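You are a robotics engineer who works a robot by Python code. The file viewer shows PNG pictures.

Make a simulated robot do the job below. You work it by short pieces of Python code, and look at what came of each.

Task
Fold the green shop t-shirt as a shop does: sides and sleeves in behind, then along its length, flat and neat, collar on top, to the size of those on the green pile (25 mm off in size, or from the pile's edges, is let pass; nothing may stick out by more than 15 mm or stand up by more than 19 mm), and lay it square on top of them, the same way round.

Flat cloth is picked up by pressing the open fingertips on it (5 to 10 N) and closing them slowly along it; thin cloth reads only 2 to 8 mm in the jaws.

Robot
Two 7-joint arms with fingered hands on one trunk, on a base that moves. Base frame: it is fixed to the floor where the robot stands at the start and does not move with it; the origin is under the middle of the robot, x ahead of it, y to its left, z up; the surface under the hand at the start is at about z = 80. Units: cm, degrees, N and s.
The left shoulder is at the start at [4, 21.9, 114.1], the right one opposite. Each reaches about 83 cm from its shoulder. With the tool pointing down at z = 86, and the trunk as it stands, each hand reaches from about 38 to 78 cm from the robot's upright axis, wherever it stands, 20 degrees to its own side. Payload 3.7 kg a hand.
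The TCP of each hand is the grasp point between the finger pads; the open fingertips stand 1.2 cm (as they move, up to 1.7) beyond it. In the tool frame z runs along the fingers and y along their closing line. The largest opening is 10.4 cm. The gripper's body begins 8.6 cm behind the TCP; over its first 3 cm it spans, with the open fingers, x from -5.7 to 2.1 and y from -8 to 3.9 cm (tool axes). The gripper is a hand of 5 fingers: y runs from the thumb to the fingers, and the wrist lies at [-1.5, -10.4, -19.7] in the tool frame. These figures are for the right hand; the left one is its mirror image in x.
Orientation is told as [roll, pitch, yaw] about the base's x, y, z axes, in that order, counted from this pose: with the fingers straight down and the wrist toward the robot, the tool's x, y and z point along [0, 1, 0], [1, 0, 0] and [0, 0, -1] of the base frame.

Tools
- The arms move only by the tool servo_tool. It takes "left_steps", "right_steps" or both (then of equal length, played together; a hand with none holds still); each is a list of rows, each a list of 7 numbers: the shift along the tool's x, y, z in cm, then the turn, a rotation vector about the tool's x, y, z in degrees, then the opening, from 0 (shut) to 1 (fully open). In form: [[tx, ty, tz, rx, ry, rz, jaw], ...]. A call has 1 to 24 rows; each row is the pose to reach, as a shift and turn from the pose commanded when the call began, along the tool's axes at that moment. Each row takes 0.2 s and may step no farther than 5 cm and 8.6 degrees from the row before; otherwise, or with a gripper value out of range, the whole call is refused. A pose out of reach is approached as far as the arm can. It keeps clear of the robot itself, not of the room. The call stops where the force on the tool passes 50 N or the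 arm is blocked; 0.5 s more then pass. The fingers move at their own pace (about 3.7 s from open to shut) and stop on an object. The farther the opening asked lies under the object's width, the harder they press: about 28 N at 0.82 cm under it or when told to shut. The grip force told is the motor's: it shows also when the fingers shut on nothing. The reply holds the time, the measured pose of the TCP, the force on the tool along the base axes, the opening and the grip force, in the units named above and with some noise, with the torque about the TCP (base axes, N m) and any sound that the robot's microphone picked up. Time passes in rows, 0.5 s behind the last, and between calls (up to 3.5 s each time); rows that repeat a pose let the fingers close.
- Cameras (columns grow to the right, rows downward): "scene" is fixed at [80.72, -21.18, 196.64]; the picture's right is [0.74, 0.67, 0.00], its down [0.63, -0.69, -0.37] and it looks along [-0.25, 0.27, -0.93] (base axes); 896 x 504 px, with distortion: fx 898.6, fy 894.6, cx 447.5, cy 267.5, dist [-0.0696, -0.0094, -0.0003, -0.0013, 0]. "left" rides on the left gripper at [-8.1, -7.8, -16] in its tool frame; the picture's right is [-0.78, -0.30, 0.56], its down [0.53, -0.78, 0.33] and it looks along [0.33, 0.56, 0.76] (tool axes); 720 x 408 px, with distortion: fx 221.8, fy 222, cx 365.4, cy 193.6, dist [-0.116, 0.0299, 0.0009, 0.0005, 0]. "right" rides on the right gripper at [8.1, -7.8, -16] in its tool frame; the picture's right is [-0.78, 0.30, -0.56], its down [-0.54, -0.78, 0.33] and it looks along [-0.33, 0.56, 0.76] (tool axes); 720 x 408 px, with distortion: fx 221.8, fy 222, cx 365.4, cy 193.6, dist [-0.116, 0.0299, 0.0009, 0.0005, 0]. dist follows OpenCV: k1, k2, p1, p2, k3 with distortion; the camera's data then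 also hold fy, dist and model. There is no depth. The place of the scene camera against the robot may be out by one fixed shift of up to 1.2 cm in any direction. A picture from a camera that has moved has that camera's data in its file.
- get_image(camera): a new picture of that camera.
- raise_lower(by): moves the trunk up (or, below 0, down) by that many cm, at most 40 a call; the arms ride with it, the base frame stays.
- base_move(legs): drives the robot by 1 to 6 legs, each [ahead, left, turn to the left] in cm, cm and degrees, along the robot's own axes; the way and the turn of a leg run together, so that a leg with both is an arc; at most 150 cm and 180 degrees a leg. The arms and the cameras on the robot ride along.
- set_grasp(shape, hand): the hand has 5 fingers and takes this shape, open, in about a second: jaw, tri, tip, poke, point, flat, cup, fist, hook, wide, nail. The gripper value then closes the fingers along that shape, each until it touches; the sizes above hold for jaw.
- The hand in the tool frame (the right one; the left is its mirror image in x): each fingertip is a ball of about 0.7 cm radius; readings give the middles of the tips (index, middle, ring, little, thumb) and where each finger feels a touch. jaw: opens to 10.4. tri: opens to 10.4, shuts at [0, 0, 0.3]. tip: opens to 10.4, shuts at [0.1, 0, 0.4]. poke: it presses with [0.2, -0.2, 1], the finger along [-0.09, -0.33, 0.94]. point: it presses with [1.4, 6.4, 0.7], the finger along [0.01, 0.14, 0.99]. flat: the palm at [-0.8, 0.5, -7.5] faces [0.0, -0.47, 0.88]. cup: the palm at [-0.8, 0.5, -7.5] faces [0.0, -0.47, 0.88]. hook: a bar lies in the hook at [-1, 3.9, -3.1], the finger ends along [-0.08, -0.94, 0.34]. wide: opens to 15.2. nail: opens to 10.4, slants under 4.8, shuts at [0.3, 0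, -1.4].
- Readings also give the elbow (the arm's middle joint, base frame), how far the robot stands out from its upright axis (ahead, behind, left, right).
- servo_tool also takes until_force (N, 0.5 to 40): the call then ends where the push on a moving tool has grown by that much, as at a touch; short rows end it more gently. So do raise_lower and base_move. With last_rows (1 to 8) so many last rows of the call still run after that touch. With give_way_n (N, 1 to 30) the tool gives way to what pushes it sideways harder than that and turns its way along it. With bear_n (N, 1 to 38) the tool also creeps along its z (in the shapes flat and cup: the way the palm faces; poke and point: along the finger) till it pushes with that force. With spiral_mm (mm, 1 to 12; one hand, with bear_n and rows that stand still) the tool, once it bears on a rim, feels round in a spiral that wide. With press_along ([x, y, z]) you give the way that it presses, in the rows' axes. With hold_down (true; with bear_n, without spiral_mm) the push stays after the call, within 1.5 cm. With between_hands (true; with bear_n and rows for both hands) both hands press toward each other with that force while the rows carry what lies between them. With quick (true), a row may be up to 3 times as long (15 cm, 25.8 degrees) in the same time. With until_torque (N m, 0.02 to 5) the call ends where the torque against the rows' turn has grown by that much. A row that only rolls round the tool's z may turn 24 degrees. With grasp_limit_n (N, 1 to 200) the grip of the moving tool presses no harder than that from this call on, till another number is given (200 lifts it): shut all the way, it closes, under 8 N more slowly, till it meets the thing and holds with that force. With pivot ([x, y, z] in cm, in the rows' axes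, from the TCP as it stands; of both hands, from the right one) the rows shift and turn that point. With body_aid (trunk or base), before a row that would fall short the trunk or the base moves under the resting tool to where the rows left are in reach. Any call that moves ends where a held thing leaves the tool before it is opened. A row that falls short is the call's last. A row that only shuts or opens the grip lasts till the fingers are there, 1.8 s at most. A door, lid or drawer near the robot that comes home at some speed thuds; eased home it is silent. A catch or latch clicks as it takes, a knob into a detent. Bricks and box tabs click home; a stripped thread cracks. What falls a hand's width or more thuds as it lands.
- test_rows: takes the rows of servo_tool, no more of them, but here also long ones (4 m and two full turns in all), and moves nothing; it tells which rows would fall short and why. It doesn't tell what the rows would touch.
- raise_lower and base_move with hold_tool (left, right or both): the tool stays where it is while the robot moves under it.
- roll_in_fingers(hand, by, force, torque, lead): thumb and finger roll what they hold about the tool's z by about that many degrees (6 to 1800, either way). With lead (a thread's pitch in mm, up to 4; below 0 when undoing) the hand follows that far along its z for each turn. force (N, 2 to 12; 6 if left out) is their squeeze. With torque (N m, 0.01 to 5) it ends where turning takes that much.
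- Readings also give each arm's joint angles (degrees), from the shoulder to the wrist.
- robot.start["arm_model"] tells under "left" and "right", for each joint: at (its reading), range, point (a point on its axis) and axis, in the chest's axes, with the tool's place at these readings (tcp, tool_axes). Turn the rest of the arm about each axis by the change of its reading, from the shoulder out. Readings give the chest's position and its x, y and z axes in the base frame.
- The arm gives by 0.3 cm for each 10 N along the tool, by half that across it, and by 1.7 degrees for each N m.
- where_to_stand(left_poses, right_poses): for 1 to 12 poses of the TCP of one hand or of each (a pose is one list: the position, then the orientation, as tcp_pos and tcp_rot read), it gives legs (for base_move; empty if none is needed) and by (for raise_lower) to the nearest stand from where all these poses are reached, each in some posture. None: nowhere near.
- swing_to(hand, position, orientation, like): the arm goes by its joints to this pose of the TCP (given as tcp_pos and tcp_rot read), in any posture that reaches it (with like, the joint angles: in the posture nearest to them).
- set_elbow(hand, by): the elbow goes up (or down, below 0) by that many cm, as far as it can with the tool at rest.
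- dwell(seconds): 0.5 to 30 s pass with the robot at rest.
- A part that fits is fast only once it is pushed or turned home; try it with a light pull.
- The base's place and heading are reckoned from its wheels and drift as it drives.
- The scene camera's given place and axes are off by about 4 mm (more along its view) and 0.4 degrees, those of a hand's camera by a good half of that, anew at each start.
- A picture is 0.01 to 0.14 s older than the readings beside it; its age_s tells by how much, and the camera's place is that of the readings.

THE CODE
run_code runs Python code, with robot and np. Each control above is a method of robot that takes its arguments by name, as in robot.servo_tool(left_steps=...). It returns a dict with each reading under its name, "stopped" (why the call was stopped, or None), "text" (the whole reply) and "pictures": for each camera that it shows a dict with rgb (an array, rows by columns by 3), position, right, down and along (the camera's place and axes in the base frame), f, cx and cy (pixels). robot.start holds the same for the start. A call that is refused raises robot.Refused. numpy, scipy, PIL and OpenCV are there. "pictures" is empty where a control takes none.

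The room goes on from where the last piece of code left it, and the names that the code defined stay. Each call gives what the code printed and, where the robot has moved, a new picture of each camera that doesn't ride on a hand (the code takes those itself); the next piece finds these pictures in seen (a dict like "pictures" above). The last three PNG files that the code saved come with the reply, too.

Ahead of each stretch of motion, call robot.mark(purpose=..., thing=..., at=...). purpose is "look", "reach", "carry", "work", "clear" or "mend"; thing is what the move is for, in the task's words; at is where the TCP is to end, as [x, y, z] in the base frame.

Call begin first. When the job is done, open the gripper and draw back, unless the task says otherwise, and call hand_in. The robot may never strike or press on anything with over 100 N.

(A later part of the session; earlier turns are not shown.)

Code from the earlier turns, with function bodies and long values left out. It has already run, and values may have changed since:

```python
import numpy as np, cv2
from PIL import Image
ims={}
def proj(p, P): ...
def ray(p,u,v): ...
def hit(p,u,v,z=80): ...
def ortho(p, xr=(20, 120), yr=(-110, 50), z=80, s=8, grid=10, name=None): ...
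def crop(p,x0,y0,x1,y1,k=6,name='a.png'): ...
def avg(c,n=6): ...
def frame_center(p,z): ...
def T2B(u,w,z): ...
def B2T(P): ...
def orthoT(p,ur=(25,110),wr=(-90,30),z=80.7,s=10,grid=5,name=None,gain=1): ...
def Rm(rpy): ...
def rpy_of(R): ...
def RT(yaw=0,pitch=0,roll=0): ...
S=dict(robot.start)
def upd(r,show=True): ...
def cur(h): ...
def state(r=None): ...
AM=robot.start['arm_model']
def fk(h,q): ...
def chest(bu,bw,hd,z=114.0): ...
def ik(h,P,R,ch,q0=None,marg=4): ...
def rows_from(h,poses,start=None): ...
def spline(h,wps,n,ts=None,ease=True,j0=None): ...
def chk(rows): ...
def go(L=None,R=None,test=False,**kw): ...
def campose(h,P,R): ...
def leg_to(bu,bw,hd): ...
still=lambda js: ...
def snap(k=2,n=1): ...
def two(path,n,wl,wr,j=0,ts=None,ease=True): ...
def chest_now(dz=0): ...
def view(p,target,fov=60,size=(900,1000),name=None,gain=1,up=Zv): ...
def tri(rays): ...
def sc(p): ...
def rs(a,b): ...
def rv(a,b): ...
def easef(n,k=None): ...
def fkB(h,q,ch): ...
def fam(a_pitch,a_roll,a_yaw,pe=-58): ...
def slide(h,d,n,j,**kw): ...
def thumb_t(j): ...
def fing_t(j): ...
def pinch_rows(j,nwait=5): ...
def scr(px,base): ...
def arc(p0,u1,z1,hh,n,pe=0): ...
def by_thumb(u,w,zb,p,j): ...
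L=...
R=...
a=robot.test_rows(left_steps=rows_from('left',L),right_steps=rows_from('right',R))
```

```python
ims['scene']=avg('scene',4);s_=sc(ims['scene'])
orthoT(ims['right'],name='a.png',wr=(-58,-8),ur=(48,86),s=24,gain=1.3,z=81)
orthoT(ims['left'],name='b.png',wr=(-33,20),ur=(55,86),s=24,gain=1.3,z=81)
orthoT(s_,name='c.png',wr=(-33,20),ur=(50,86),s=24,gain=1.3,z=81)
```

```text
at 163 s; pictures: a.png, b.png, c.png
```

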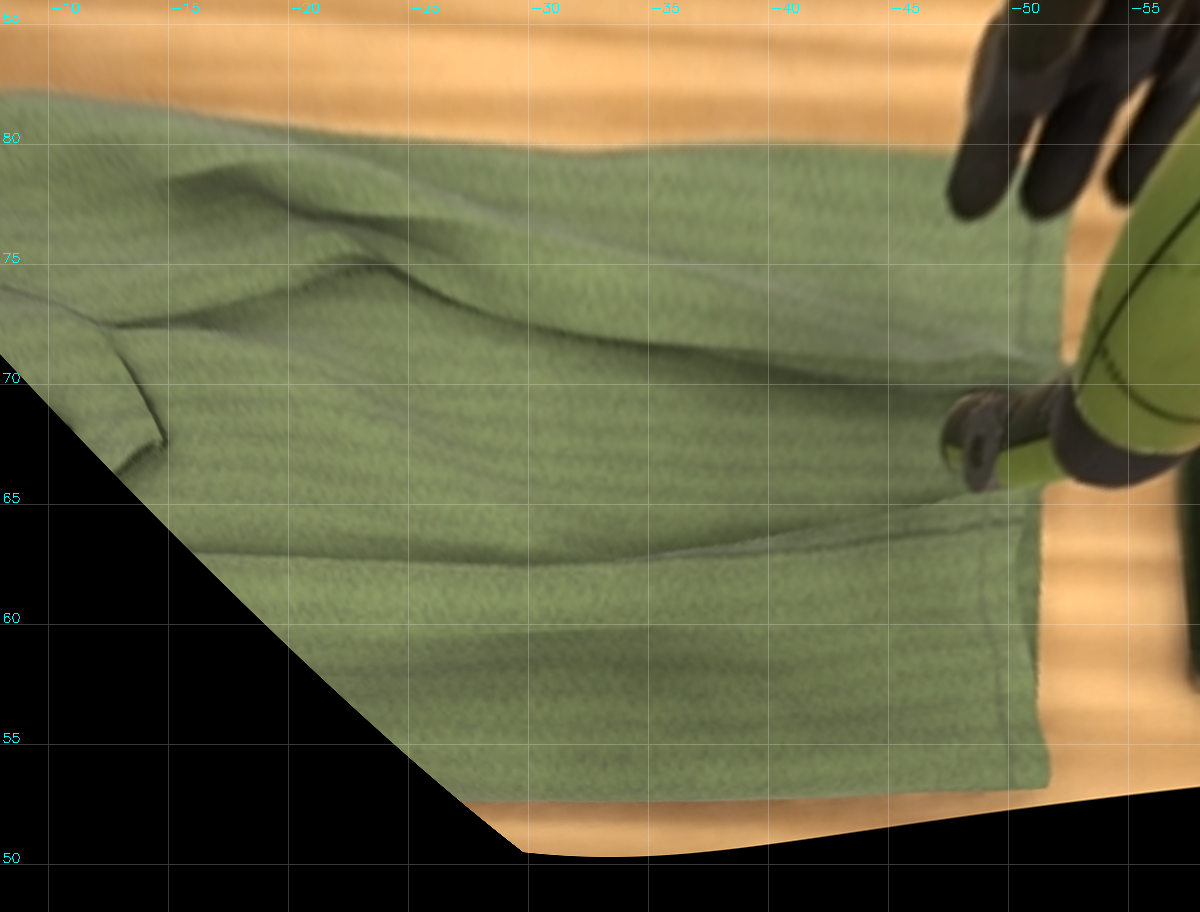

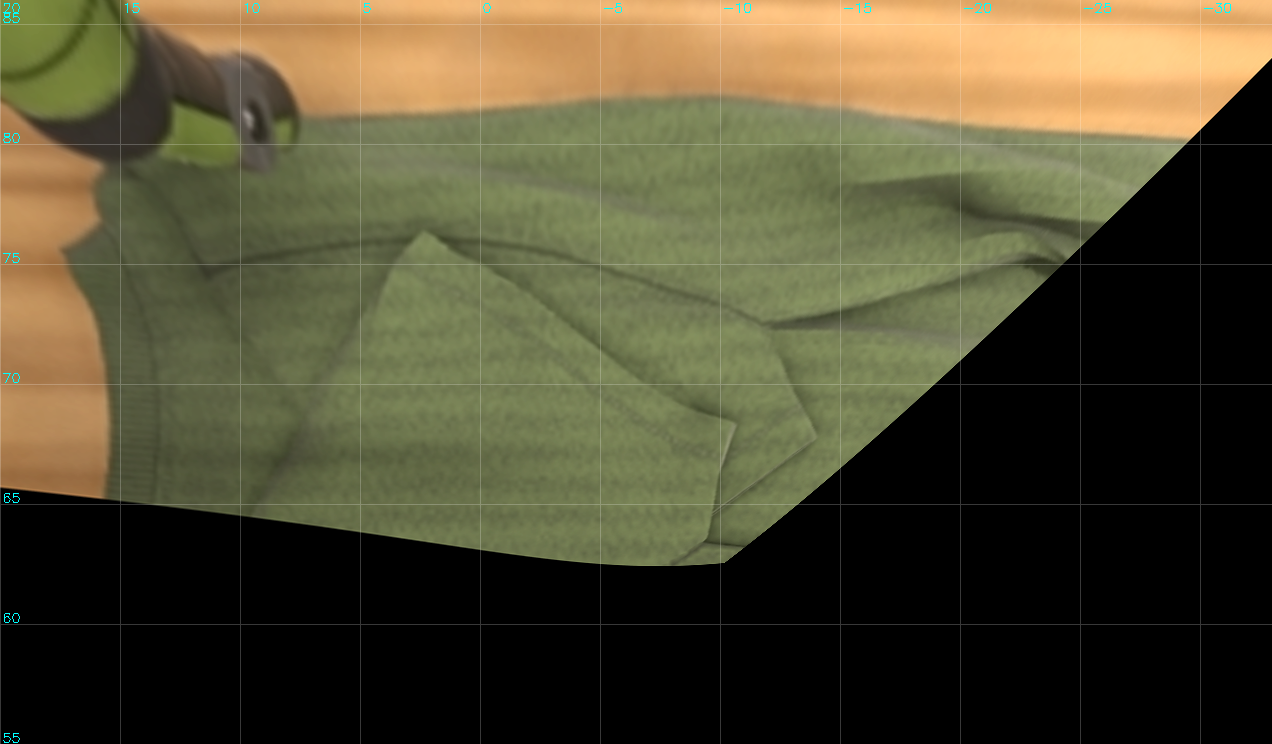

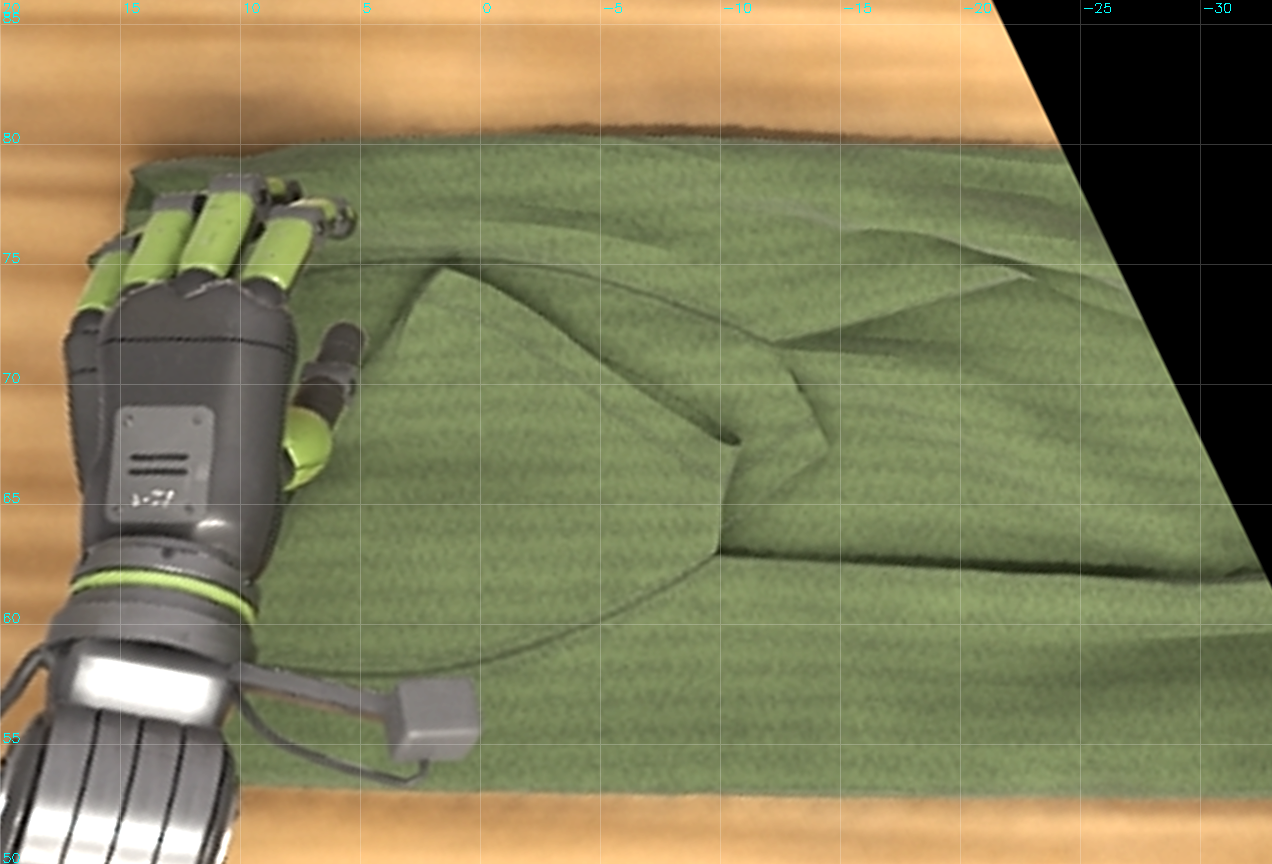

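```python
QL=[80,40,-60,80,55,-70,25];QR=[97,45,-98,85,-112,58,-135]
def reach(h,u,w,z,yaw,pitch,base,zc,q0=None,roll=0):
    ch=chest(*base,z=zc)
    q,e=ik(h,T2B(u,w,z),RT(yaw,pitch,roll),ch,q0 if q0 is not None else (QL if h=='left' else QR),marg=4)
    pts=fk(h,q)[2];el=B2T(ch[0]+ch[1]@pts[3])
    return q,e,el,np.linalg.norm(pts[5]-pts[1])
for zc in(102,110):
  for base in[(12,-22,-45),(12,-28,-45),(14,-22,-55)]:
    print(zc,base)
    for h,a in[('left',(77,-17.5,82.3,-90,0)),('left',(74.5,-49.3,82,-108,0)),('right',(59.3,-48.8,82,-72,0)),('left',(74.5,-37,97,-108,0)),('right',(59.3,-37,97,-72,0))]:
        q,e,el,d=reach(h,*a,base,zc);print('  ',h,a,f'{e:.1f} d={d:.0f}',q.round().astype(int),el.round())
for zc in(102,110):
  for base in[(12,36,-45),(12,42,-45),(14,42,-55)]:
    print(zc,base)
    for h,a in[('left',(76.5,12.5,82,-100,0)),('right',(56,12.5,82,-80,0)),('left',(76.5,0,120,-100,-45)),('right',(56,0,120,-80,-45))]:
        q,e,el,d=reach(h,*a,base,zc);print('  ',h,a,f'{e:.1f} d={d:.0f}',q.round().astype(int),el.round())
```

```text
102 (12, -22, -45)
   left (77, -17.5, 82.3, -90, 0) 0.0 d=48 [ 67  88 -66  84 119 -67 -55] [ 55.  11. 102.]
   left (74.5, -49.3, 82, -108, 0) 0.0 d=57 [ 73  31 -47  49  85 -83 -53] [ 60. -18.  95.]
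   right (59.3, -48.8, 82, -72, 0) 0.0 d=55 [  96  -18 -100   59 -115   92  -75] [ 29. -53. 105.]
   left (74.5, -37, 97, -108, 0) 0.0 d=54 [  83   47  -42   64   94 -101  -44] [ 62. -10. 101.]
   right (59.3, -37, 97, -72, 0) 4.5 d=53 [117 -19 -90  69 -98  96 -69] [ 27. -50. 115.]
102 (12, -28, -45)
   left (77, -17.5, 82.3, -90, 0) 0.0 d=49 [ 76  94 -78  82 124 -70 -63] [ 53.   7. 103.]
   left (74.5, -49.3, 82, -108, 0) 0.0 d=54 [ 68  42 -46  62  90 -84 -51] [ 61. -18.  94.]
   right (59.3, -48.8, 82, -72, 0) 1.8 d=53 [  89  -19  -90   67 -125  100  -71] [ 29. -59. 102.]
   left (74.5, -37, 97, -108, 0) 0.0 d=52 [  79   56  -39   71   99 -103  -45] [ 62. -11. 100.]
   right (59.3, -37, 97, -72, 0) 7.2 d=51 [120 -19 -90  75 -94  91 -62] [ 26. -56. 117.]
102 (14, -22, -55)
   left (77, -17.5, 82.3, -90, 0) 0.0 d=44 [ 93 107 -92  94 118 -67 -54] [ 55.  11. 102.]
   left (74.5, -49.3, 82, -108, 0) 0.0 d=52 [ 64  51 -45  70  91 -79 -43] [ 65. -15.  94.]
   right (59.3, -48.8, 82, -72, 0) 2.6 d=53 [  89  -19  -90   68 -127   93  -78] [ 25. -55. 102.]
   left (74.5, -37, 97, -108, 0) 0.0 d=49 [ 76  68 -40  80 103 -97 -37] [ 66.  -7. 100.]
   right (59.3, -37, 97, -72, 0) 7.0 d=50 [121 -19 -90  77 -94  86 -68] [ 23. -52. 117.]
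110 (12, -22, -45)
   left (77, -17.5, 82.3, -90, 0) 0.0 d=49 [ 56  86 -68  82 123 -56 -63] [ 56.  10. 108.]
   left (74.5, -49.3, 82, -108, 0) 0.0 d=58 [ 66  29 -46  45  85 -76 -59] [ 59. -18. 100.]
   right (59.3, -48.8, 82, -72, 0) 0.0 d=56 [  84  -19  -99   56 -127   90  -74] [ 29. -52. 107.]
   left (74.5, -37, 97, -108, 0) 0.0 d=52 [ 71  51 -43  70  95 -92 -47] [ 62.  -7. 105.]
   right (59.3, -37, 97, -72, 0) 4.4 d=51 [ 103  -19  -90   73 -111   97  -65] [ 28. -52. 117.]
110 (12, -28, -45)
   left (77, -17.5, 82.3, -90, 0) 0.0 d=49 [ 66  92 -83  80 131 -58 -73] [ 54.   6. 110.]
   left (74.5, -49.3, 82, -108, 0) 0.0 d=55 [ 60  41 -46  59  89 -76 -57] [ 60. -18.  99.]
   right (59.3, -48.8, 82, -72, 0) 1.9 d=54 [  76  -19  -90   65 -139   97  -71] [ 28. -58. 103.]
   left (74.5, -37, 97, -108, 0) 0.0 d=50 [ 67  61 -40  76 101 -92 -49] [ 61.  -8. 105.]
   right (59.3, -37, 97, -72, 0) 7.2 d=50 [ 105  -19  -90   79 -107   93  -58] [ 28. -58. 118.]
110 (14, -22, -55)
   left (77, -17.5, 82.3, -90, 0) 0.0 d=45 [  92  106 -106   92  122  -54  -63] [ 56.  10. 109.]
   left (74.5, -49.3, 82, -108, 0) 0.0 d=53 [ 56  50 -46  68  91 -71 -48] [ 64. -15.  99.]
   right (59.3, -48.8, 82, -72, 0) 2.7 d=53 [  76  -19  -90   66 -141   91  -79] [ 25. -54. 103.]
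   left (74.5, -37, 97, -108, 0) 0.0 d=47 [ 65  74 -46  86 107 -83 -42] [ 65.  -4. 107.]
   right (59.3, -37, 97, -72, 0) 7.1 d=49 [ 105  -19  -90   82 -109   89  -64] [ 25. -54. 118.]
102 (12, 36, -45)
   left (76.5, 12.5, 82, -100, 0) 0.0 d=56 [ 70  38 -47  56  86 -80 -46] [61. 44. 95.]
   right (56, 12.5, 82, -80, 0) 0.0 d=53 [  94  -19  -96   66 -116  103  -63] [ 29.   5. 104.]
   left (76.5, 0, 120, -100, -45) 1.3 d=61 [110  17 -28   8  96 -73 -60] [ 56.  34. 114.]
   right (56, 0, 120, -80, -45) 0.0 d=57 [ 131  -19 -100   51 -129  105  -96] [ 24.  10. 121.]
102 (12, 42, -45)
   left (76.5, 12.5, 82, -100, 0) 0.0 d=59 [ 76  27 -47  40  82 -78 -50] [60. 43. 97.]
   right (56, 12.5, 82, -80, 0) 0.0 d=53 [  97  -13 -100   67 -113   97  -67] [ 27.   8. 105.]
   left (76.5, 0, 120, -100, -45) 3.3 d=61 [109  12 -35   8 103 -63 -60] [ 55.  38. 114.]
   right (56, 0, 120, -80, -45) 0.0 d=57 [ 129  -13 -102   51 -131   99  -98] [ 23.  13. 121.]
102 (14, 42, -55)
   left (76.5, 12.5, 82, -100, 0) 0.0 d=54 [ 67  48 -47  65  87 -76 -37] [65. 47. 95.]
   right (56, 12.5, 82, -80, 0) 0.8 d=53 [  89  -19  -90   66 -126  100  -73] [ 25.   9. 102.]
   left (76.5, 0, 120, -100, -45) 0.1 d=61 [111  22 -26  10  90 -73 -57] [ 59.  35. 114.]
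   right (56, 0, 120, -80, -45) 0.7 d=57 [ 126  -19  -90   50 -140   98 -101] [ 22.  13. 119.]
110 (12, 36, -45)
   left (76.5, 12.5, 82, -100, 0) 0.0 d=56 [ 63  37 -47  54  86 -72 -51] [60. 44. 99.]
   right (56, 12.5, 82, -80, 0) 0.0 d=54 [  77  -19  -91   64 -136  104  -66] [ 28.   6. 103.]
   left (76.5, 0, 120, -100, -45) 0.0 d=60 [ 95  21 -23  25  95 -73 -58] [ 59.  35. 115.]
   right (56, 0, 120, -80, -45) 0.0 d=54 [ 124  -16 -101   64 -133  110  -85] [ 25.   7. 126.]
110 (12, 42, -45)
   left (76.5, 12.5, 82, -100, 0) 0.0 d=59 [ 70  25 -46  36  81 -72 -56] [ 59.  43. 101.]
   right (56, 12.5, 82, -80, 0) 0.0 d=54 [  86  -13 -103   64 -122   94  -64] [ 28.   9. 108.]
   left (76.5, 0, 120, -100, -45) 1.6 d=61 [102  13 -30   8 101 -65 -67] [ 56.  37. 118.]
   right (56, 0, 120, -80, -45) 0.0 d=54 [ 121  -10 -102   64 -136  105  -87] [ 24.  10. 126.]
110 (14, 42, -55)
   left (76.5, 12.5, 82, -100, 0) 0.0 d=54 [ 59  47 -47  63  87 -68 -42] [64. 47. 99.]
   right (56, 12.5, 82, -80, 0) 0.9 d=54 [  76  -19  -90   64 -139   98  -74] [ 25.  10. 103.]
   left (76.5, 0, 120, -100, -45) 0.0 d=58 [ 88  31 -24  41  93 -68 -47] [ 63.  37. 111.]
   right (56, 0, 120, -80, -45) 0.0 d=55 [ 122  -19 -100   59 -135  100  -88] [ 23.  12. 126.]
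at 163 s; pictures: none, as the robot has not moved
```

```python
state()
print(S.keys())
```

```text
t 163.0 stopped None base [1.04, -20.38, 16.1] T [ -4.8 -19.8] chest z 102.07
  left T [74.03  2.1  91.99] r/p/y [ -0.1 -25.1   0.2] F [-0.1, -0.2, -0.2] w 3.43 gf 0.2 q [83, 24, -64, 51, 42, -47, 32]
  right T [ 63.91 -42.93  92.08] r/p/y [  0.1 -15.   -0.2] F [-0.1, -0.2, 0.3] w 3.67 gf 0.1 q [102, 40, -98, 78, -118, 53, -130]
dict_keys(['stopped', 'text', 't', 'left_tcp_pos', 'left_tcp_rot', 'left_force', 'left_torque', 'left_grip_width', 'left_grip_force', 'left_shape', 'left_fingertips', 'left_joint angles', 'left_elbow', 'right_tcp_pos', 'right_tcp_rot', 'right_force', 'right_torque', 'right_grip_width', 'right_grip_force', 'right_shape', 'right_fingertips', 'right_joint angles', 'right_elbow', 'trunk travel left (down, up)', 'robot x, y, heading', 'stands out', 'chest position', 'chest axes', 'pictures', 'arm_model', "left joints allow a turn about the tool's z of", "right joints allow a turn about the tool's z of", 'left_mean force', 'right_mean force', 'stopped in row 22 (right hand)', 'taken', 'left_touch', 'stopped in row 5 (right hand)'])
at 163 s; pictures: none, as the robot has not moved
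```

```python
snap(2,4)
ims['scene']=avg('scene',6)
orthoT(sc(ims['scene']),ur=(40,100),wr=(-60,30),z=80.7,s=12,name='a.png')
```

```text
at 163 s; pictures: left.png, right.png, a.png
```

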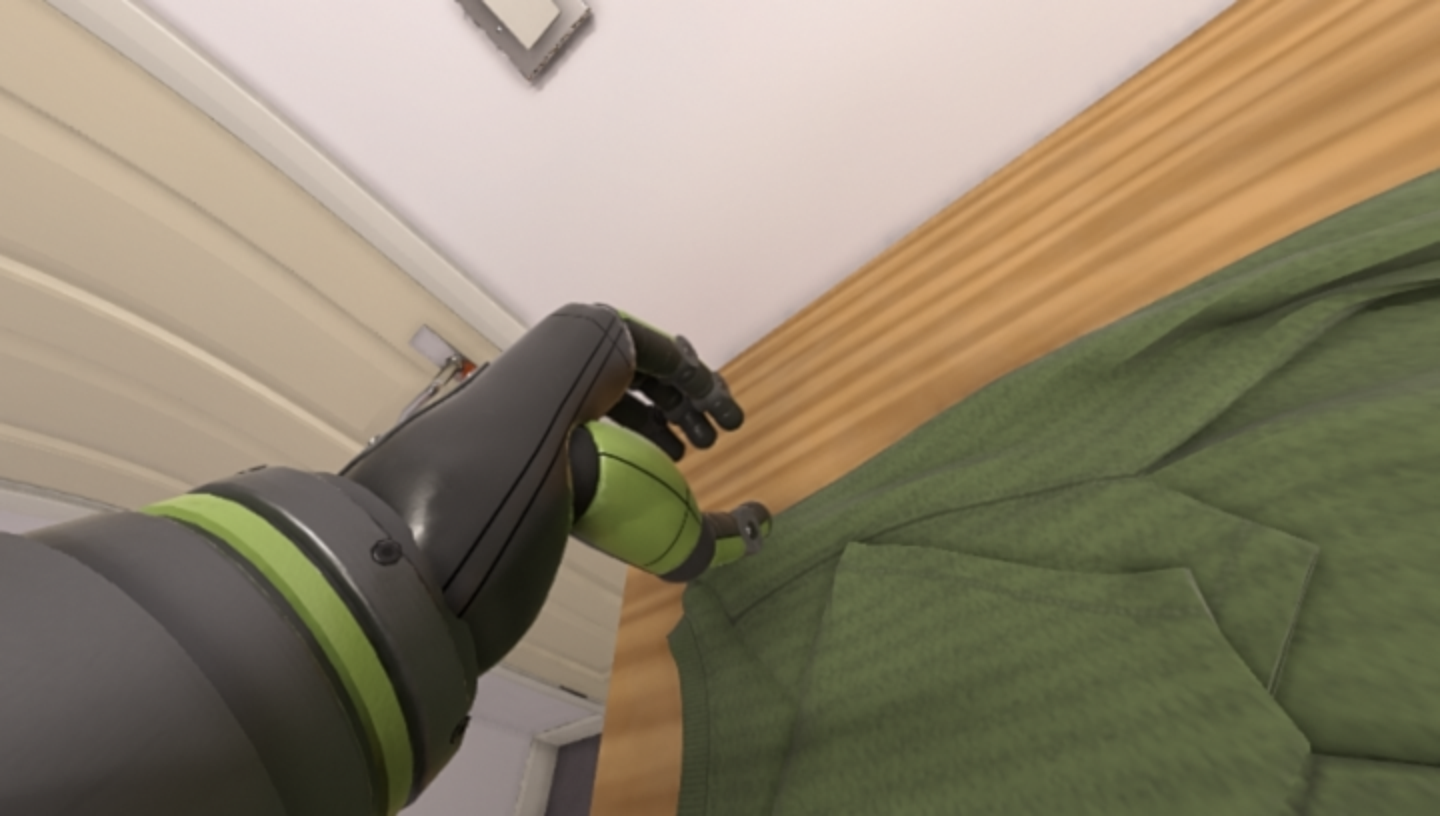

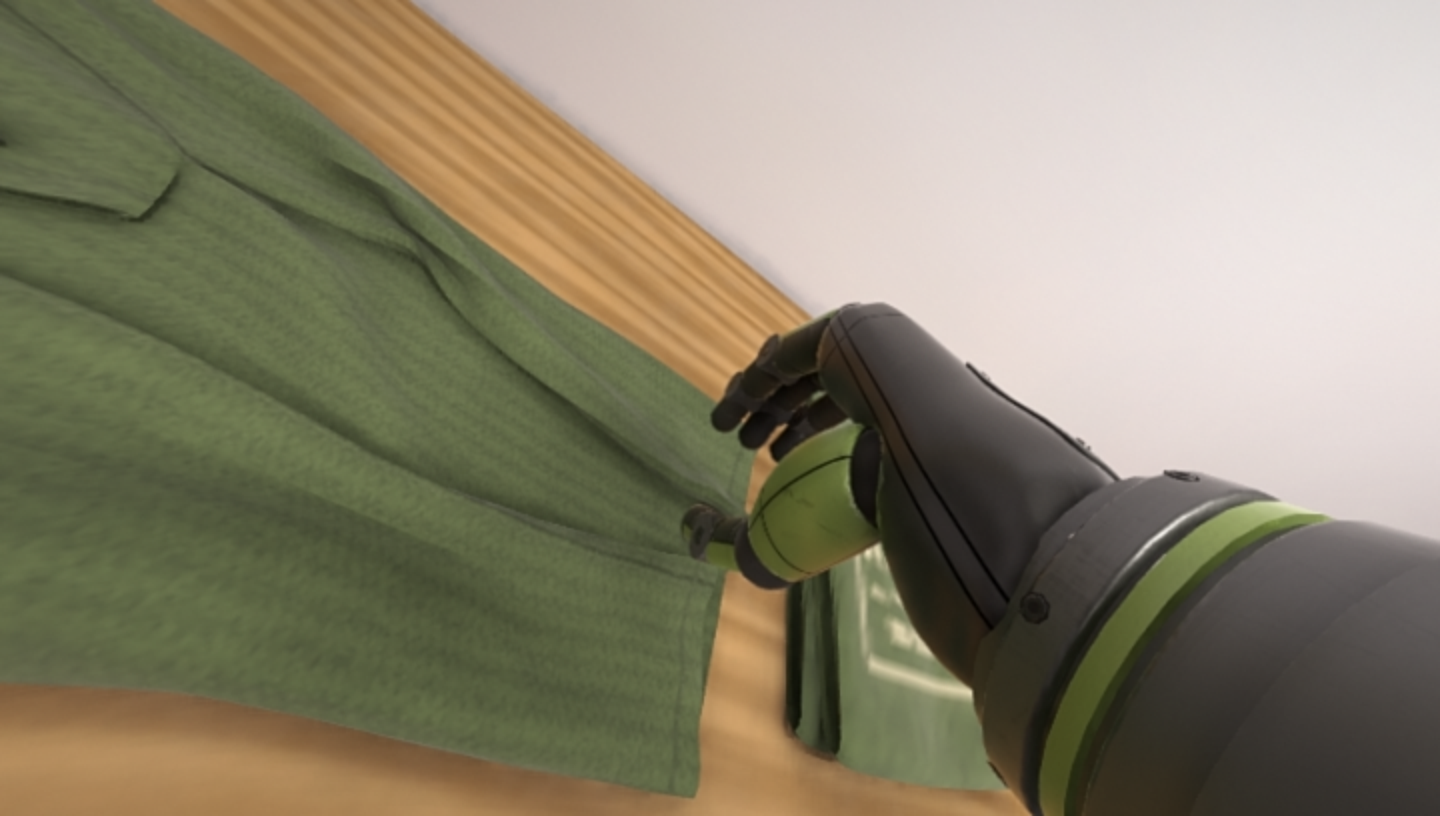

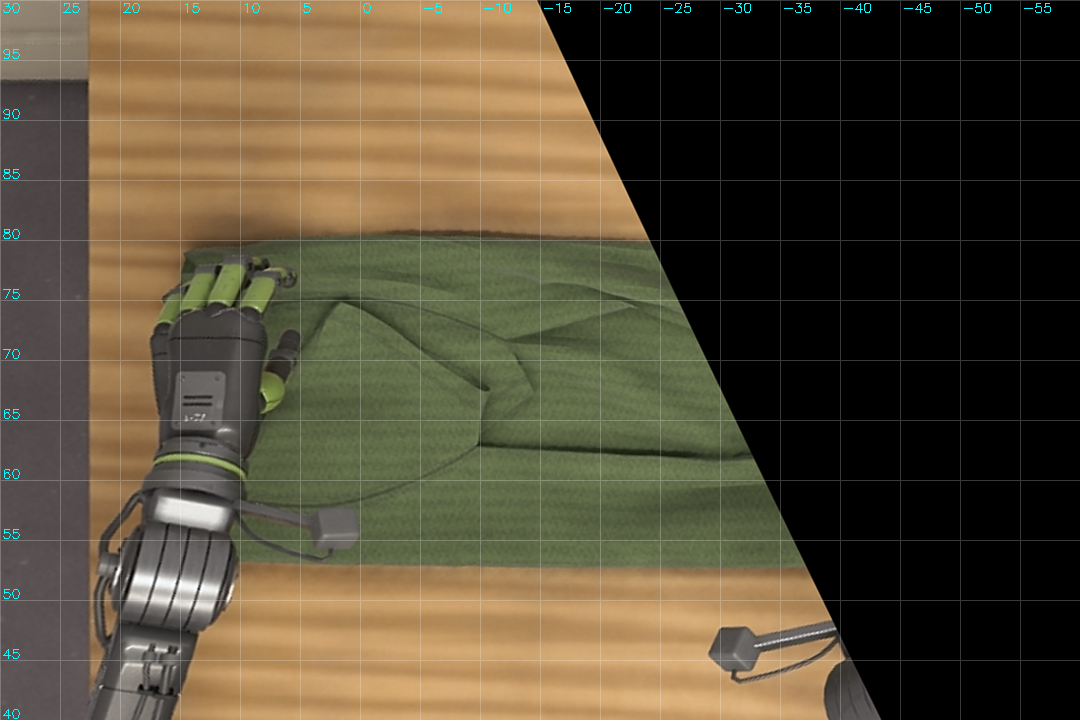

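```python
ims['left']=avg('left',10);ims['right']=avg('right',10)
vl=view(ims['left'],T2B(74,-20,81),fov=50,size=(1200,800),name='a.png',gain=1.4)
vr=view(ims['right'],T2B(74,-20,81),fov=55,size=(1400,800),name='b.png',gain=1.4)
im=orthoT(sc(ims['scene']),ur=(62,86),wr=(-32,18),z=81,s=26,name='c.png',gain=1.6)
print(B2T(ims['left']['position']),B2T(ims['right']['position']))
```

```text
[ 60.27566631  -5.83316813 103.18      ] [ 52.25834718 -34.96693366 105.51      ]
at 163 s; pictures: a.png, b.png, c.png
```

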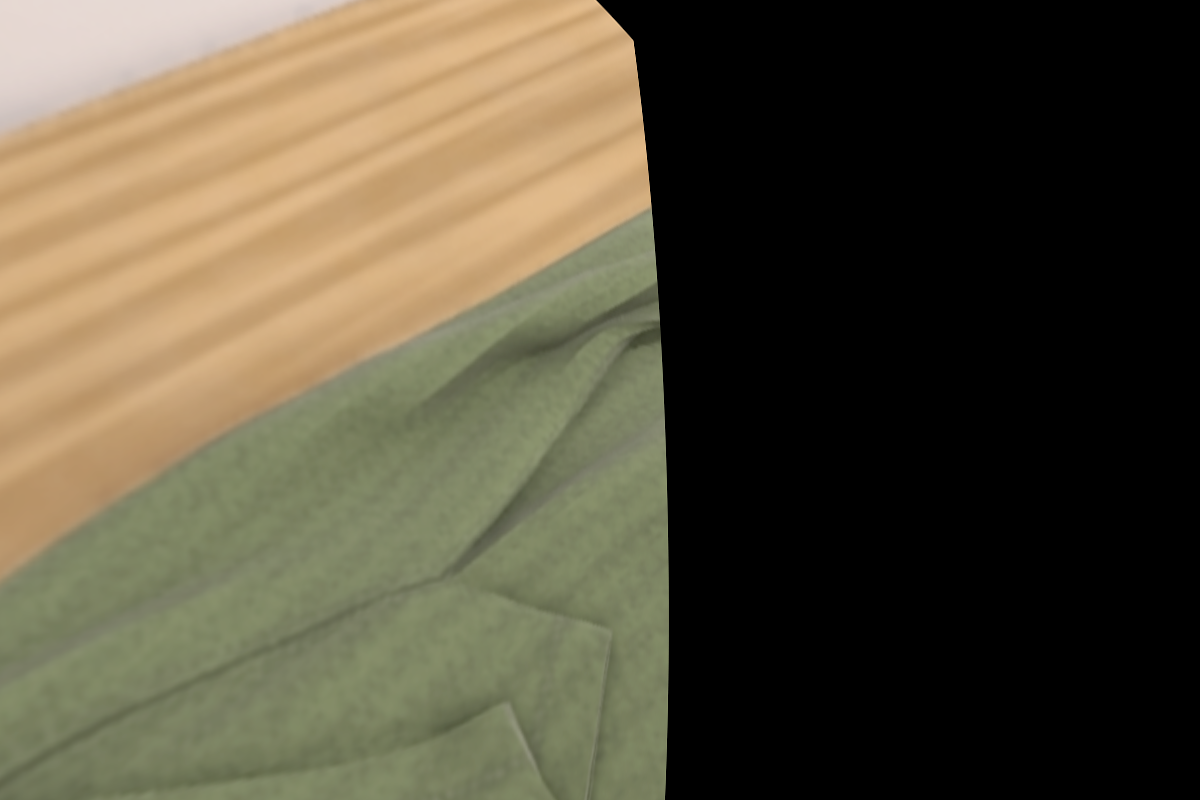

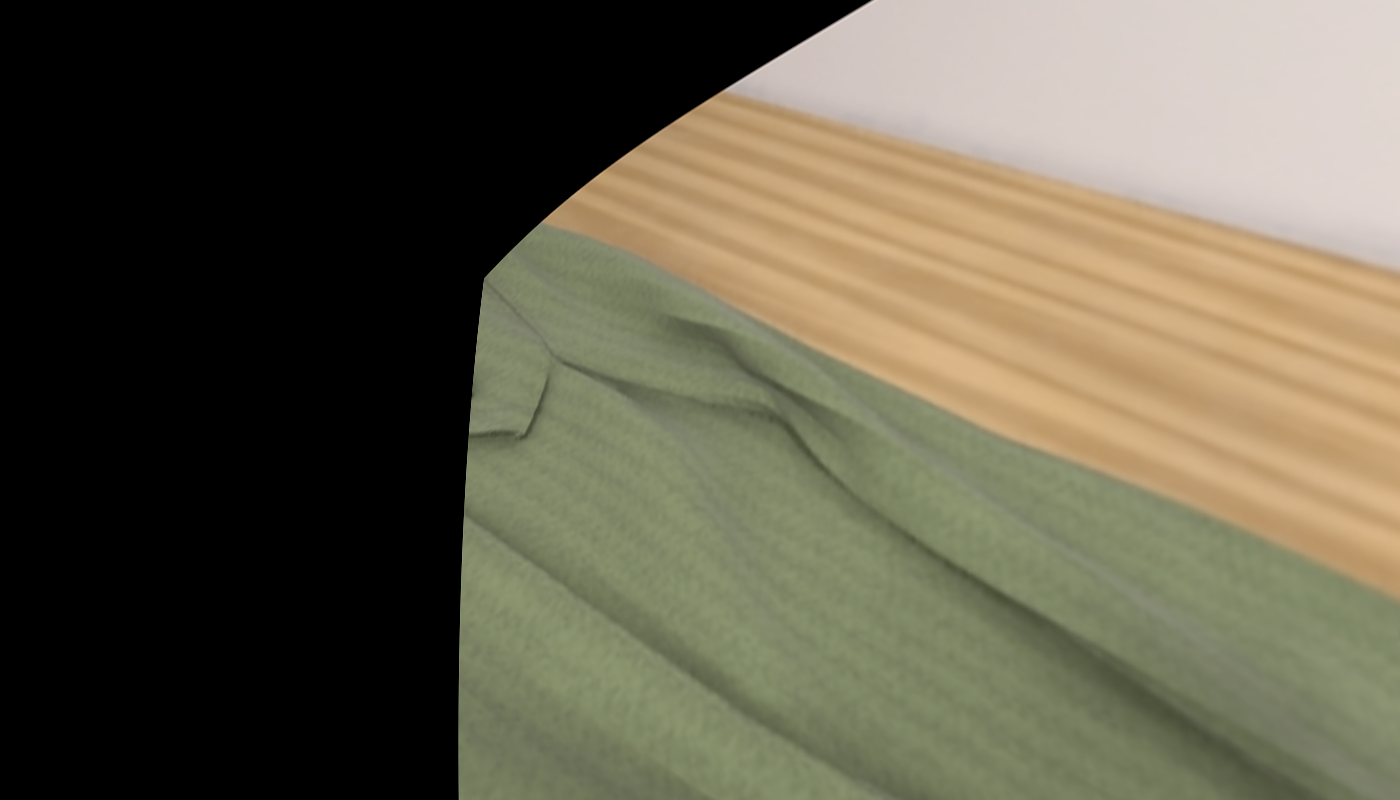

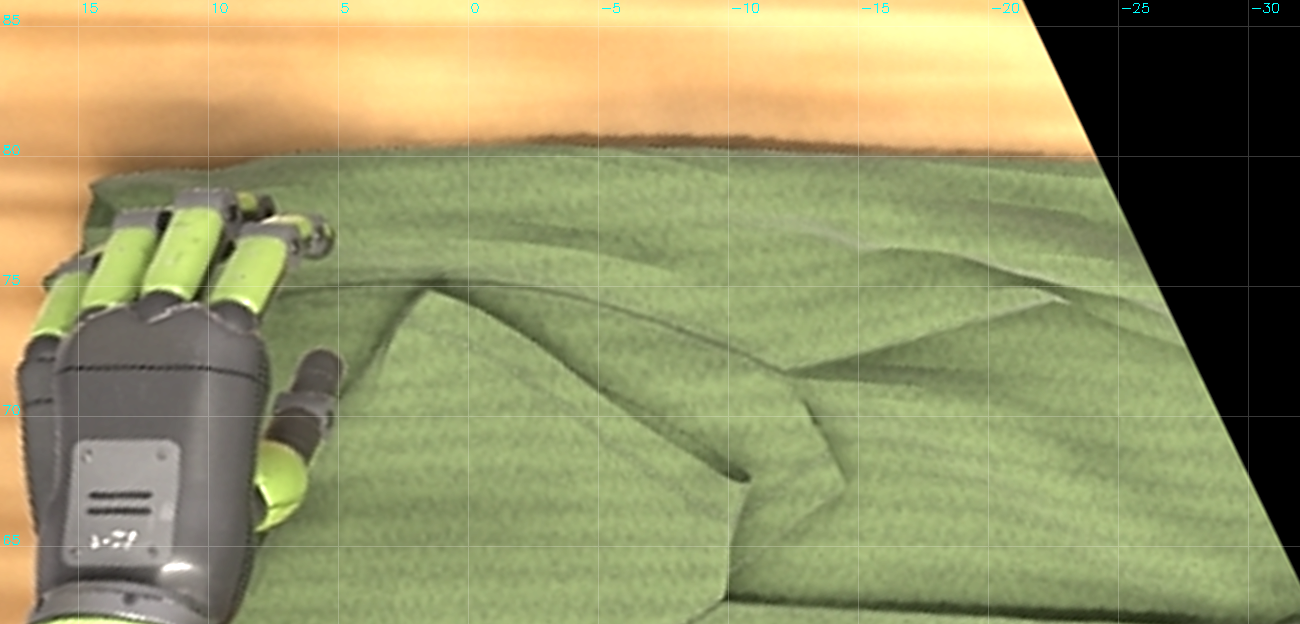

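```python
orthoT(ims['right'],ur=(48,86),wr=(-58,-5),z=81.0,s=24,name='a.png',gain=1.3)
vr=view(ims['right'],T2B(73,-36,81),fov=45,size=(1500,800),name='b.png',gain=1.3)
print(S['left_fingertips'],S['right_fingertips'])
print(AM['left']['range'],AM['right']['range'])
```

```text
[[-0.58, 2.48, 0.37], [1.09, 2.47, 0.52], [2.72, 2.37, 0.06], [4.29, 2.61, -1.19], [0.03, -2.53, 0.33]] [[0.57, 2.57, 0.42], [-1.14, 2.51, 0.43], [-2.69, 2.51, -0.04], [-4.32, 2.68, -1.17], [-0.06, -2.5, 0.32]]
[[-66.0, 170.0], [-23.0, 147.0], [-147.0, 147.0], [2.0, 144.0], [-164.0, 164.0], [-115.0, 115.0], [-172.0, 172.0]] [[-66.0, 170.0], [-23.0, 147.0], [-147.0, 147.0], [2.0, 144.0], [-164.0, 164.0], [-115.0, 115.0], [-172.0, 172.0]]
at 163 s; pictures: a.png, b.png
```

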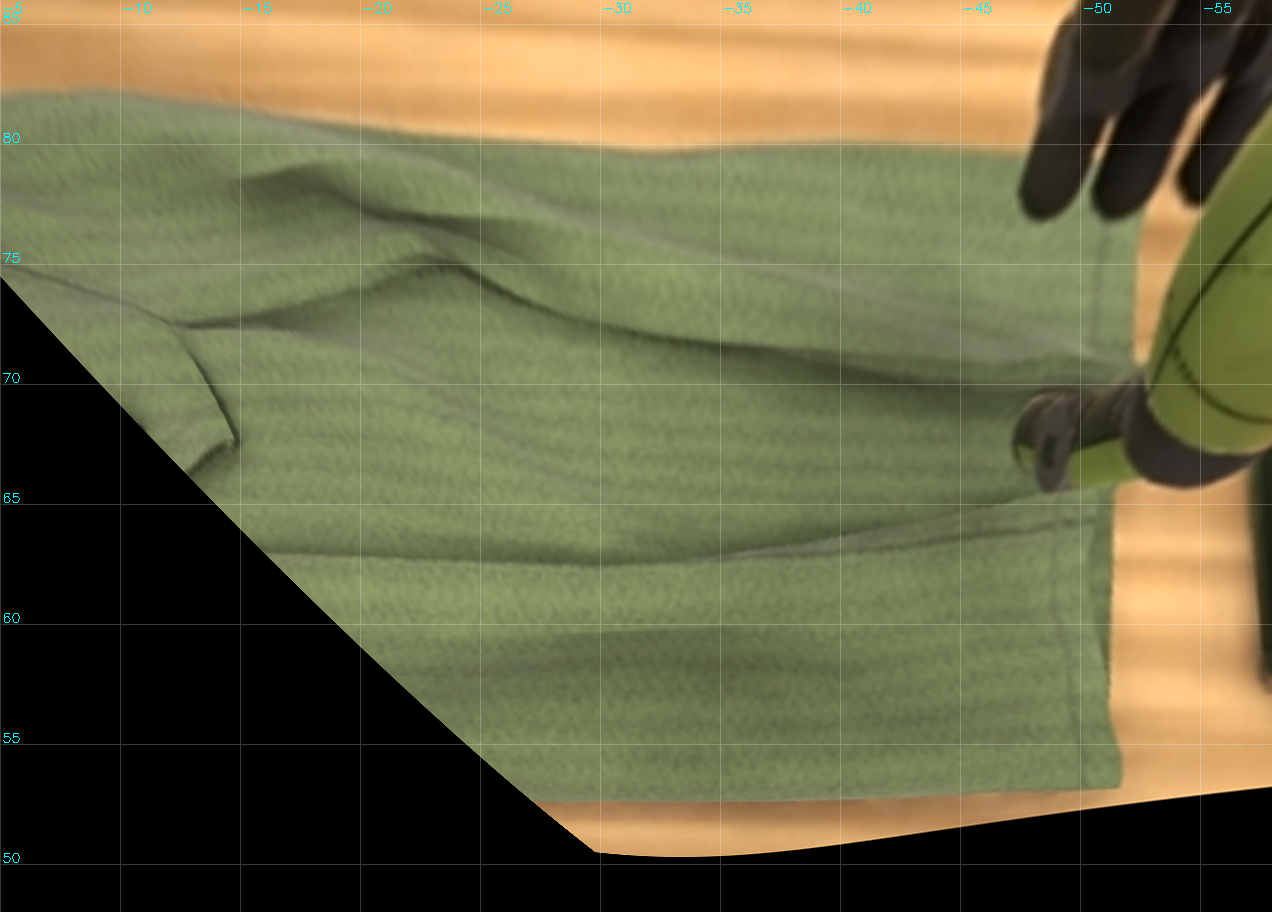

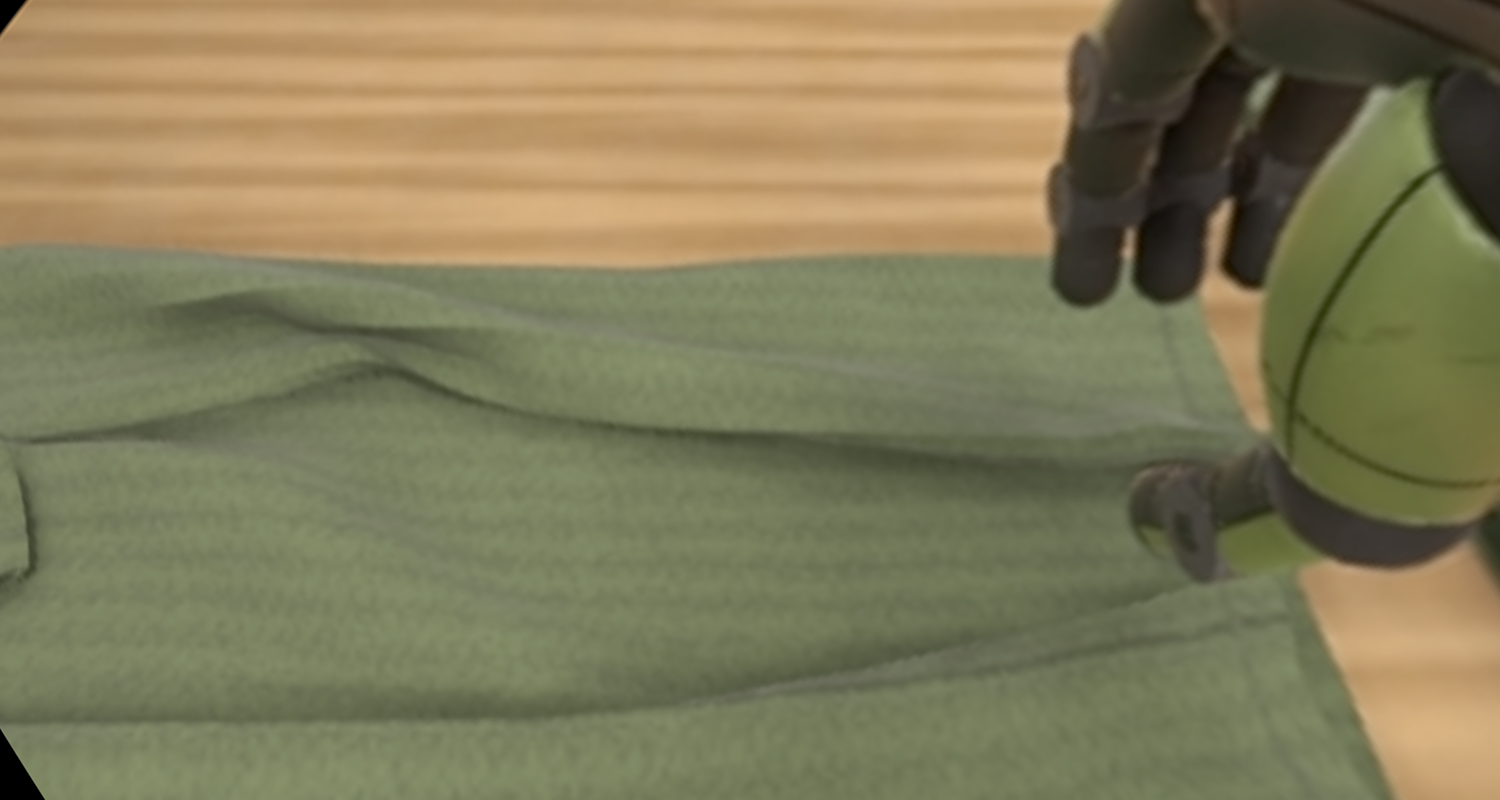

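```python
import time
print(QL,QR)
def ok(h,u,w,z,yaw,pitch,base,zc,q0=None,roll=0):
    q,e,el,d=reach(h,u,w,z,yaw,pitch,base,zc,q0,roll)
    return e<0.15,q,d,el
for hd in(-45,-30,-15,0):
  for bu in (11,16):
    for zc in(102,112):
        s1='';s2='';s3=''
        for wr in range(-45,21,5):
            b=(bu,-49-wr,hd)
            a=ok('left',75.3,-49,81.7,-102,0,b,zc);s1+='L' if a[0] else '.'
            a=ok('right',58.3,-49,82,-78,0,b,zc);s2+='R' if a[0] else '.'
            a=ok('right',58.3,-49,82,90,0,b,zc);s3+='M' if a[0] else '.'
        print(hd,bu,zc,s1,s2,s3)
print(list(range(-45,21,5)))
```

```text
[80, 40, -60, 80, 55, -70, 25] [97, 45, -98, 85, -112, 58, -135]
-45 11 102 ...LLLLLLLLLLL RRRR.......... ..............
-45 11 112 ...LLLLLLLLLLL RRRR.......... ..............
-45 16 102 ..LLLLLLLLLLLL RRRRR......... ..............
-45 16 112 ..LLLLLLLLLLLL RRRRR......... ..............
-30 11 102 .....LLLLLLLLL RRRRRRR....... ..............
-30 11 112 .....LLLLLLLLL RRRRRRR....... ..............
-30 16 102 ...LLLLLLLLLLL RRRRRRRR...... ........M.....
-30 16 112 ....LLLLLLLLLL RRRRRRRR...... ..............
-15 11 102 ........LLLLLL RRRRRRRRR..... ..............
-15 11 112 ........LLLLLL RRRRRRRRR..... ..............
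-15 16 102 .....LLLLLLLLL RRRRRRRRR..... ..............
-15 16 112 ......LLLLLLLL RRRRRRRRR..... ..............
0 11 102 .............. RRRRRRRRRRR... ..............
0 11 112 .............. RRRRRRRRRRR... ..............
0 16 102 ........LLLLLL RRRRRRRRRRR... ..............
0 16 112 .........LLLLL RRRRRRRRRRR... ..............
[-45, -40, -35, -30, -25, -20, -15, -10, -5, 0, 5, 10, 15, 20]
at 163 s; pictures: none, as the robot has not moved
```

```python
for hd,bu in((-30,15.5),(-30,10.5),(-38,10.5)):
  for zc in(102,110,116):
    for z,p in((82,0),(102,0),(102,-20),(102,-40),(84,-20)):
        s1='';s2=''
        for wr in range(-42,4,3):
            b=(bu,-49-wr,hd)
            s1+='L' if ok('left',75.3,-49,z,-102,p,b,zc)[0] else '.'
            s2+='R' if ok('right',58.3,-49,z,-78,p,b,zc)[0] else '.'
        print(hd,bu,zc,z,p,'\t',s1,s2)
print(list(range(-42,4,3)))
```

```text
-30 15.5 102 82 0 	 ....LLLLLLLLLLLL RRRRRRRRRRR.....
-30 15.5 102 102 0 	 ......LLLLLLLLLL RRRRRRRRRRR.....
-30 15.5 102 102 -20 	 ....LLLLLLLLLLLL RRRRRRRRR.......
-30 15.5 102 102 -40 	 ..LLLLLLLLLLLLLL RRRRRRR.........
-30 15.5 102 84 -20 	 ...LLLLLLLLLLLLL RRRRRRRRR.......
-30 15.5 110 82 0 	 .....LLLLLLLLLLL RRRRRRRRRRR.....
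-30 15.5 110 102 0 	 .....LLLLLLLLLLL RRRRRRRRRRR.....
-30 15.5 110 102 -20 	 ...LLLLLLLLLLLLL RRRRRRRRR.......
-30 15.5 110 102 -40 	 ..LLLLLLLLLLLLLL RRRRRR..........
-30 15.5 110 84 -20 	 ....LLLLLLLLLLLL RRRRRRRR........
-30 15.5 116 82 0 	 .....LLLLLLLLLLL RRRRRRRRRRR.....
-30 15.5 116 102 0 	 .....LLLLLLLLLLL RRRRRRRRRRR.....
-30 15.5 116 102 -20 	 ...LLLLLLLLLLLLL RRRRRRRRR.......
-30 15.5 116 102 -40 	 ..LLLLLLLLLLLLLL RRRRRR..........
-30 15.5 116 84 -20 	 ....LLLLLLLLLLLL RRRRRRRR........
-30 10.5 102 82 0 	 .......LLLLLLLLL RRRRRRRRRR......
-30 10.5 102 102 0 	 .........LLLLLLL RRRRRRRRR.......
-30 10.5 102 102 -20 	 .......LLLLLLLLL RRRRRRRR........
-30 10.5 102 102 -40 	 ......LLLLLLLLLL RRRRRR..........
-30 10.5 102 84 -20 	 ......LLLLLLLLLL RRRRRRRR........
-30 10.5 110 82 0 	 .......LLLLLLLLL RRRRRRRRRR......
-30 10.5 110 102 0 	 ........LLLLLLLL RRRRRRRRRR......
-30 10.5 110 102 -20 	 ......LLLLLLLLLL RRRRRRRR........
-30 10.5 110 102 -40 	 .....LLLLLLLLLLL RRRRRR..........
-30 10.5 110 84 -20 	 .......LLLLLLLLL RRRRRRRR........
-30 10.5 116 82 0 	 ........LLLLLLLL RRRRRRRRRR......
-30 10.5 116 102 0 	 .......LLLLLLLLL RRRRRRRRRR......
-30 10.5 116 102 -20 	 ......LLLLLLLLLL RRRRRRRR........
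-30 10.5 116 102 -40 	 .....LLLLLLLLLLL RRRRRR..........
-30 10.5 116 84 -20 	 ........LLLLLLLL RRRRRRRR........
-38 10.5 102 82 0 	 .....LLLLLLLLLLL RRRRRRRR........
-38 10.5 102 102 0 	 .......LLLLLLLLL RRRRRRR.........
-38 10.5 102 102 -20 	 .....LLLLLLLLLLL RRRRRR..........
-38 10.5 102 102 -40 	 ...LLLLLLLLLLLLL RRRRR...........
-38 10.5 102 84 -20 	 ....LLLLLLLLLLLL RRRRRR..........
-38 10.5 110 82 0 	 .....LLLLLLLLLLL RRRRRRRR........
-38 10.5 110 102 0 	 ......LLLLLLLLLL RRRRRRR.........
-38 10.5 110 102 -20 	 ....LLLLLLLLLLLL RRRRRR..........
-38 10.5 110 102 -40 	 ...LLLLLLLLLLLLL RRRR............
-38 10.5 110 84 -20 	 ....LLLLLLLLLLLL RRRRRR..........
-38 10.5 116 82 0 	 ......LLLLLLLLLL RRRRRRR.........
-38 10.5 116 102 0 	 .....LLLLLLLLLLL RRRRRRRR........
-38 10.5 116 102 -20 	 ....LLLLLLLLLLLL RRRRRR..........
-38 10.5 116 102 -40 	 ...LLLLLLLLLLLLL RRRR............
-38 10.5 116 84 -20 	 .....LLLLLLLLLLL RRRRRR..........
[-42, -39, -36, -33, -30, -27, -24, -21, -18, -15, -12, -9, -6, -3, 0, 3]
at 163 s; pictures: none, as the robot has not moved
```

```python
wrs=list(range(-42,-13,2))
for hd in(-34,-40,-46):
  for zc in(102,108):
    for nm,ul,ur,yl,yr,z,p,bu in(('pinch',75.3,58.3,-102,-78,82,0,11),('top',75.3,58.3,-102,-78,98,0,11),('top-20',75.3,58.3,-102,-78,98,-20,11),('end',75.3,58.3,-102,-78,84,-12,11),('re',76.5,56,-97,-83,82,-5,11),('re15',76.5,56,-97,-83,82,-5,15)):
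        s1='';s2=''
        for wr in wrs:
            b=(bu,-49-wr,hd)
            s1+='L' if ok('left',ul,-49,z,yl,p,b,zc)[0] else '.'
            s2+='R' if ok('right',ur,-49,z,yr,p,b,zc)[0] else '.'
        print(hd,zc,nm,'\t',[w for w,a in zip(wrs,s1) if a=='L'][:1],[w for w,a in zip(wrs,s2) if a=='R'][-1:])
print(ok('right',58.3,-49,82,-78,0,(11,-22,-40),102),ok('left',75.3,-49,82,-102,0,(11,-22,-40),102))
print(S['stands out'],S['trunk travel left (down, up)'])
```

```text
-34 102 pinch 	 [-26] [-18]
-34 102 top 	 [-22] [-18]
-34 102 top-20 	 [-28] [-22]
-34 102 end 	 [-28] [-20]
-34 102 re 	 [-26] [-18]
-34 102 re15 	 [-32] [-16]
-34 108 pinch 	 [-24] [-18]
-34 108 top 	 [-24] [-18]
-34 108 top-20 	 [-28] [-22]
-34 108 end 	 [-28] [-20]
-34 108 re 	 [-26] [-18]
-34 108 re15 	 [-32] [-16]
-40 102 pinch 	 [-30] [-22]
-40 102 top 	 [-26] [-24]
-40 102 top-20 	 [-32] [-28]
-40 102 end 	 [-32] [-26]
-40 102 re 	 [-30] [-22]
-40 102 re15 	 [-36] [-20]
-40 108 pinch 	 [-30] [-22]
-40 108 top 	 [-28] [-24]
-40 108 top-20 	 [-34] [-28]
-40 108 end 	 [-32] [-26]
-40 108 re 	 [-30] [-22]
-40 108 re15 	 [-36] [-20]
-46 102 pinch 	 [-34] [-30]
-46 102 top 	 [-30] [-34]
-46 102 top-20 	 [-36] [-34]
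-46 102 end 	 [-36] [-32]
-46 102 re 	 [-34] [-28]
-46 102 re15 	 [-40] [-24]
-46 108 pinch 	 [-32] [-30]
-46 108 top 	 [-32] [-32]
-46 108 top-20 	 [-38] [-34]
-46 108 end 	 [-36] [-32]
-46 108 re 	 [-34] [-30]
-46 108 re15 	 [-38] [-24]
(np.True_, array([  96.0486001 ,  -13.57538031, -100.02690155,   61.61497068,
       -113.4119474 ,   97.14345667,  -68.00940799]), np.float64(54.45145592213006), array([ 29.43487812, -53.74651646, 104.98665945])) (np.True_, array([ 77.90757207,  20.93166957, -46.67545356,  35.20160375,
        81.55591619, -80.16477459, -55.70985604]), np.float64(59.35325977516827), array([ 57.64114647, -19.41132034,  97.16833092]))
[83.0, 42.0, 40.0, 48.0] [-25.8, 21.3]
at 163 s; pictures: none, as the robot has not moved
```

```python
p=sc(ims['scene'])
Image.fromarray(np.clip(255*(p['rgb']/255.)**0.7,0,255).astype(np.uint8)).resize((1792,1008),Image.BICUBIC).save('a.png')
print([k for k in ims.keys()])
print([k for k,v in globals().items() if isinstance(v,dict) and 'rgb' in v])
import os;print(sorted(os.listdir('.')))
```

```text
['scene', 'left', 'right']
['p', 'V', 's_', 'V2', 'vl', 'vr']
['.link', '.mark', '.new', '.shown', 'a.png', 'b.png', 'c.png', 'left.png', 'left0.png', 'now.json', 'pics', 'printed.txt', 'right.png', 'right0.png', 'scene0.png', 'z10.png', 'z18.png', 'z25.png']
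at 163 s; pictures: a.png
```

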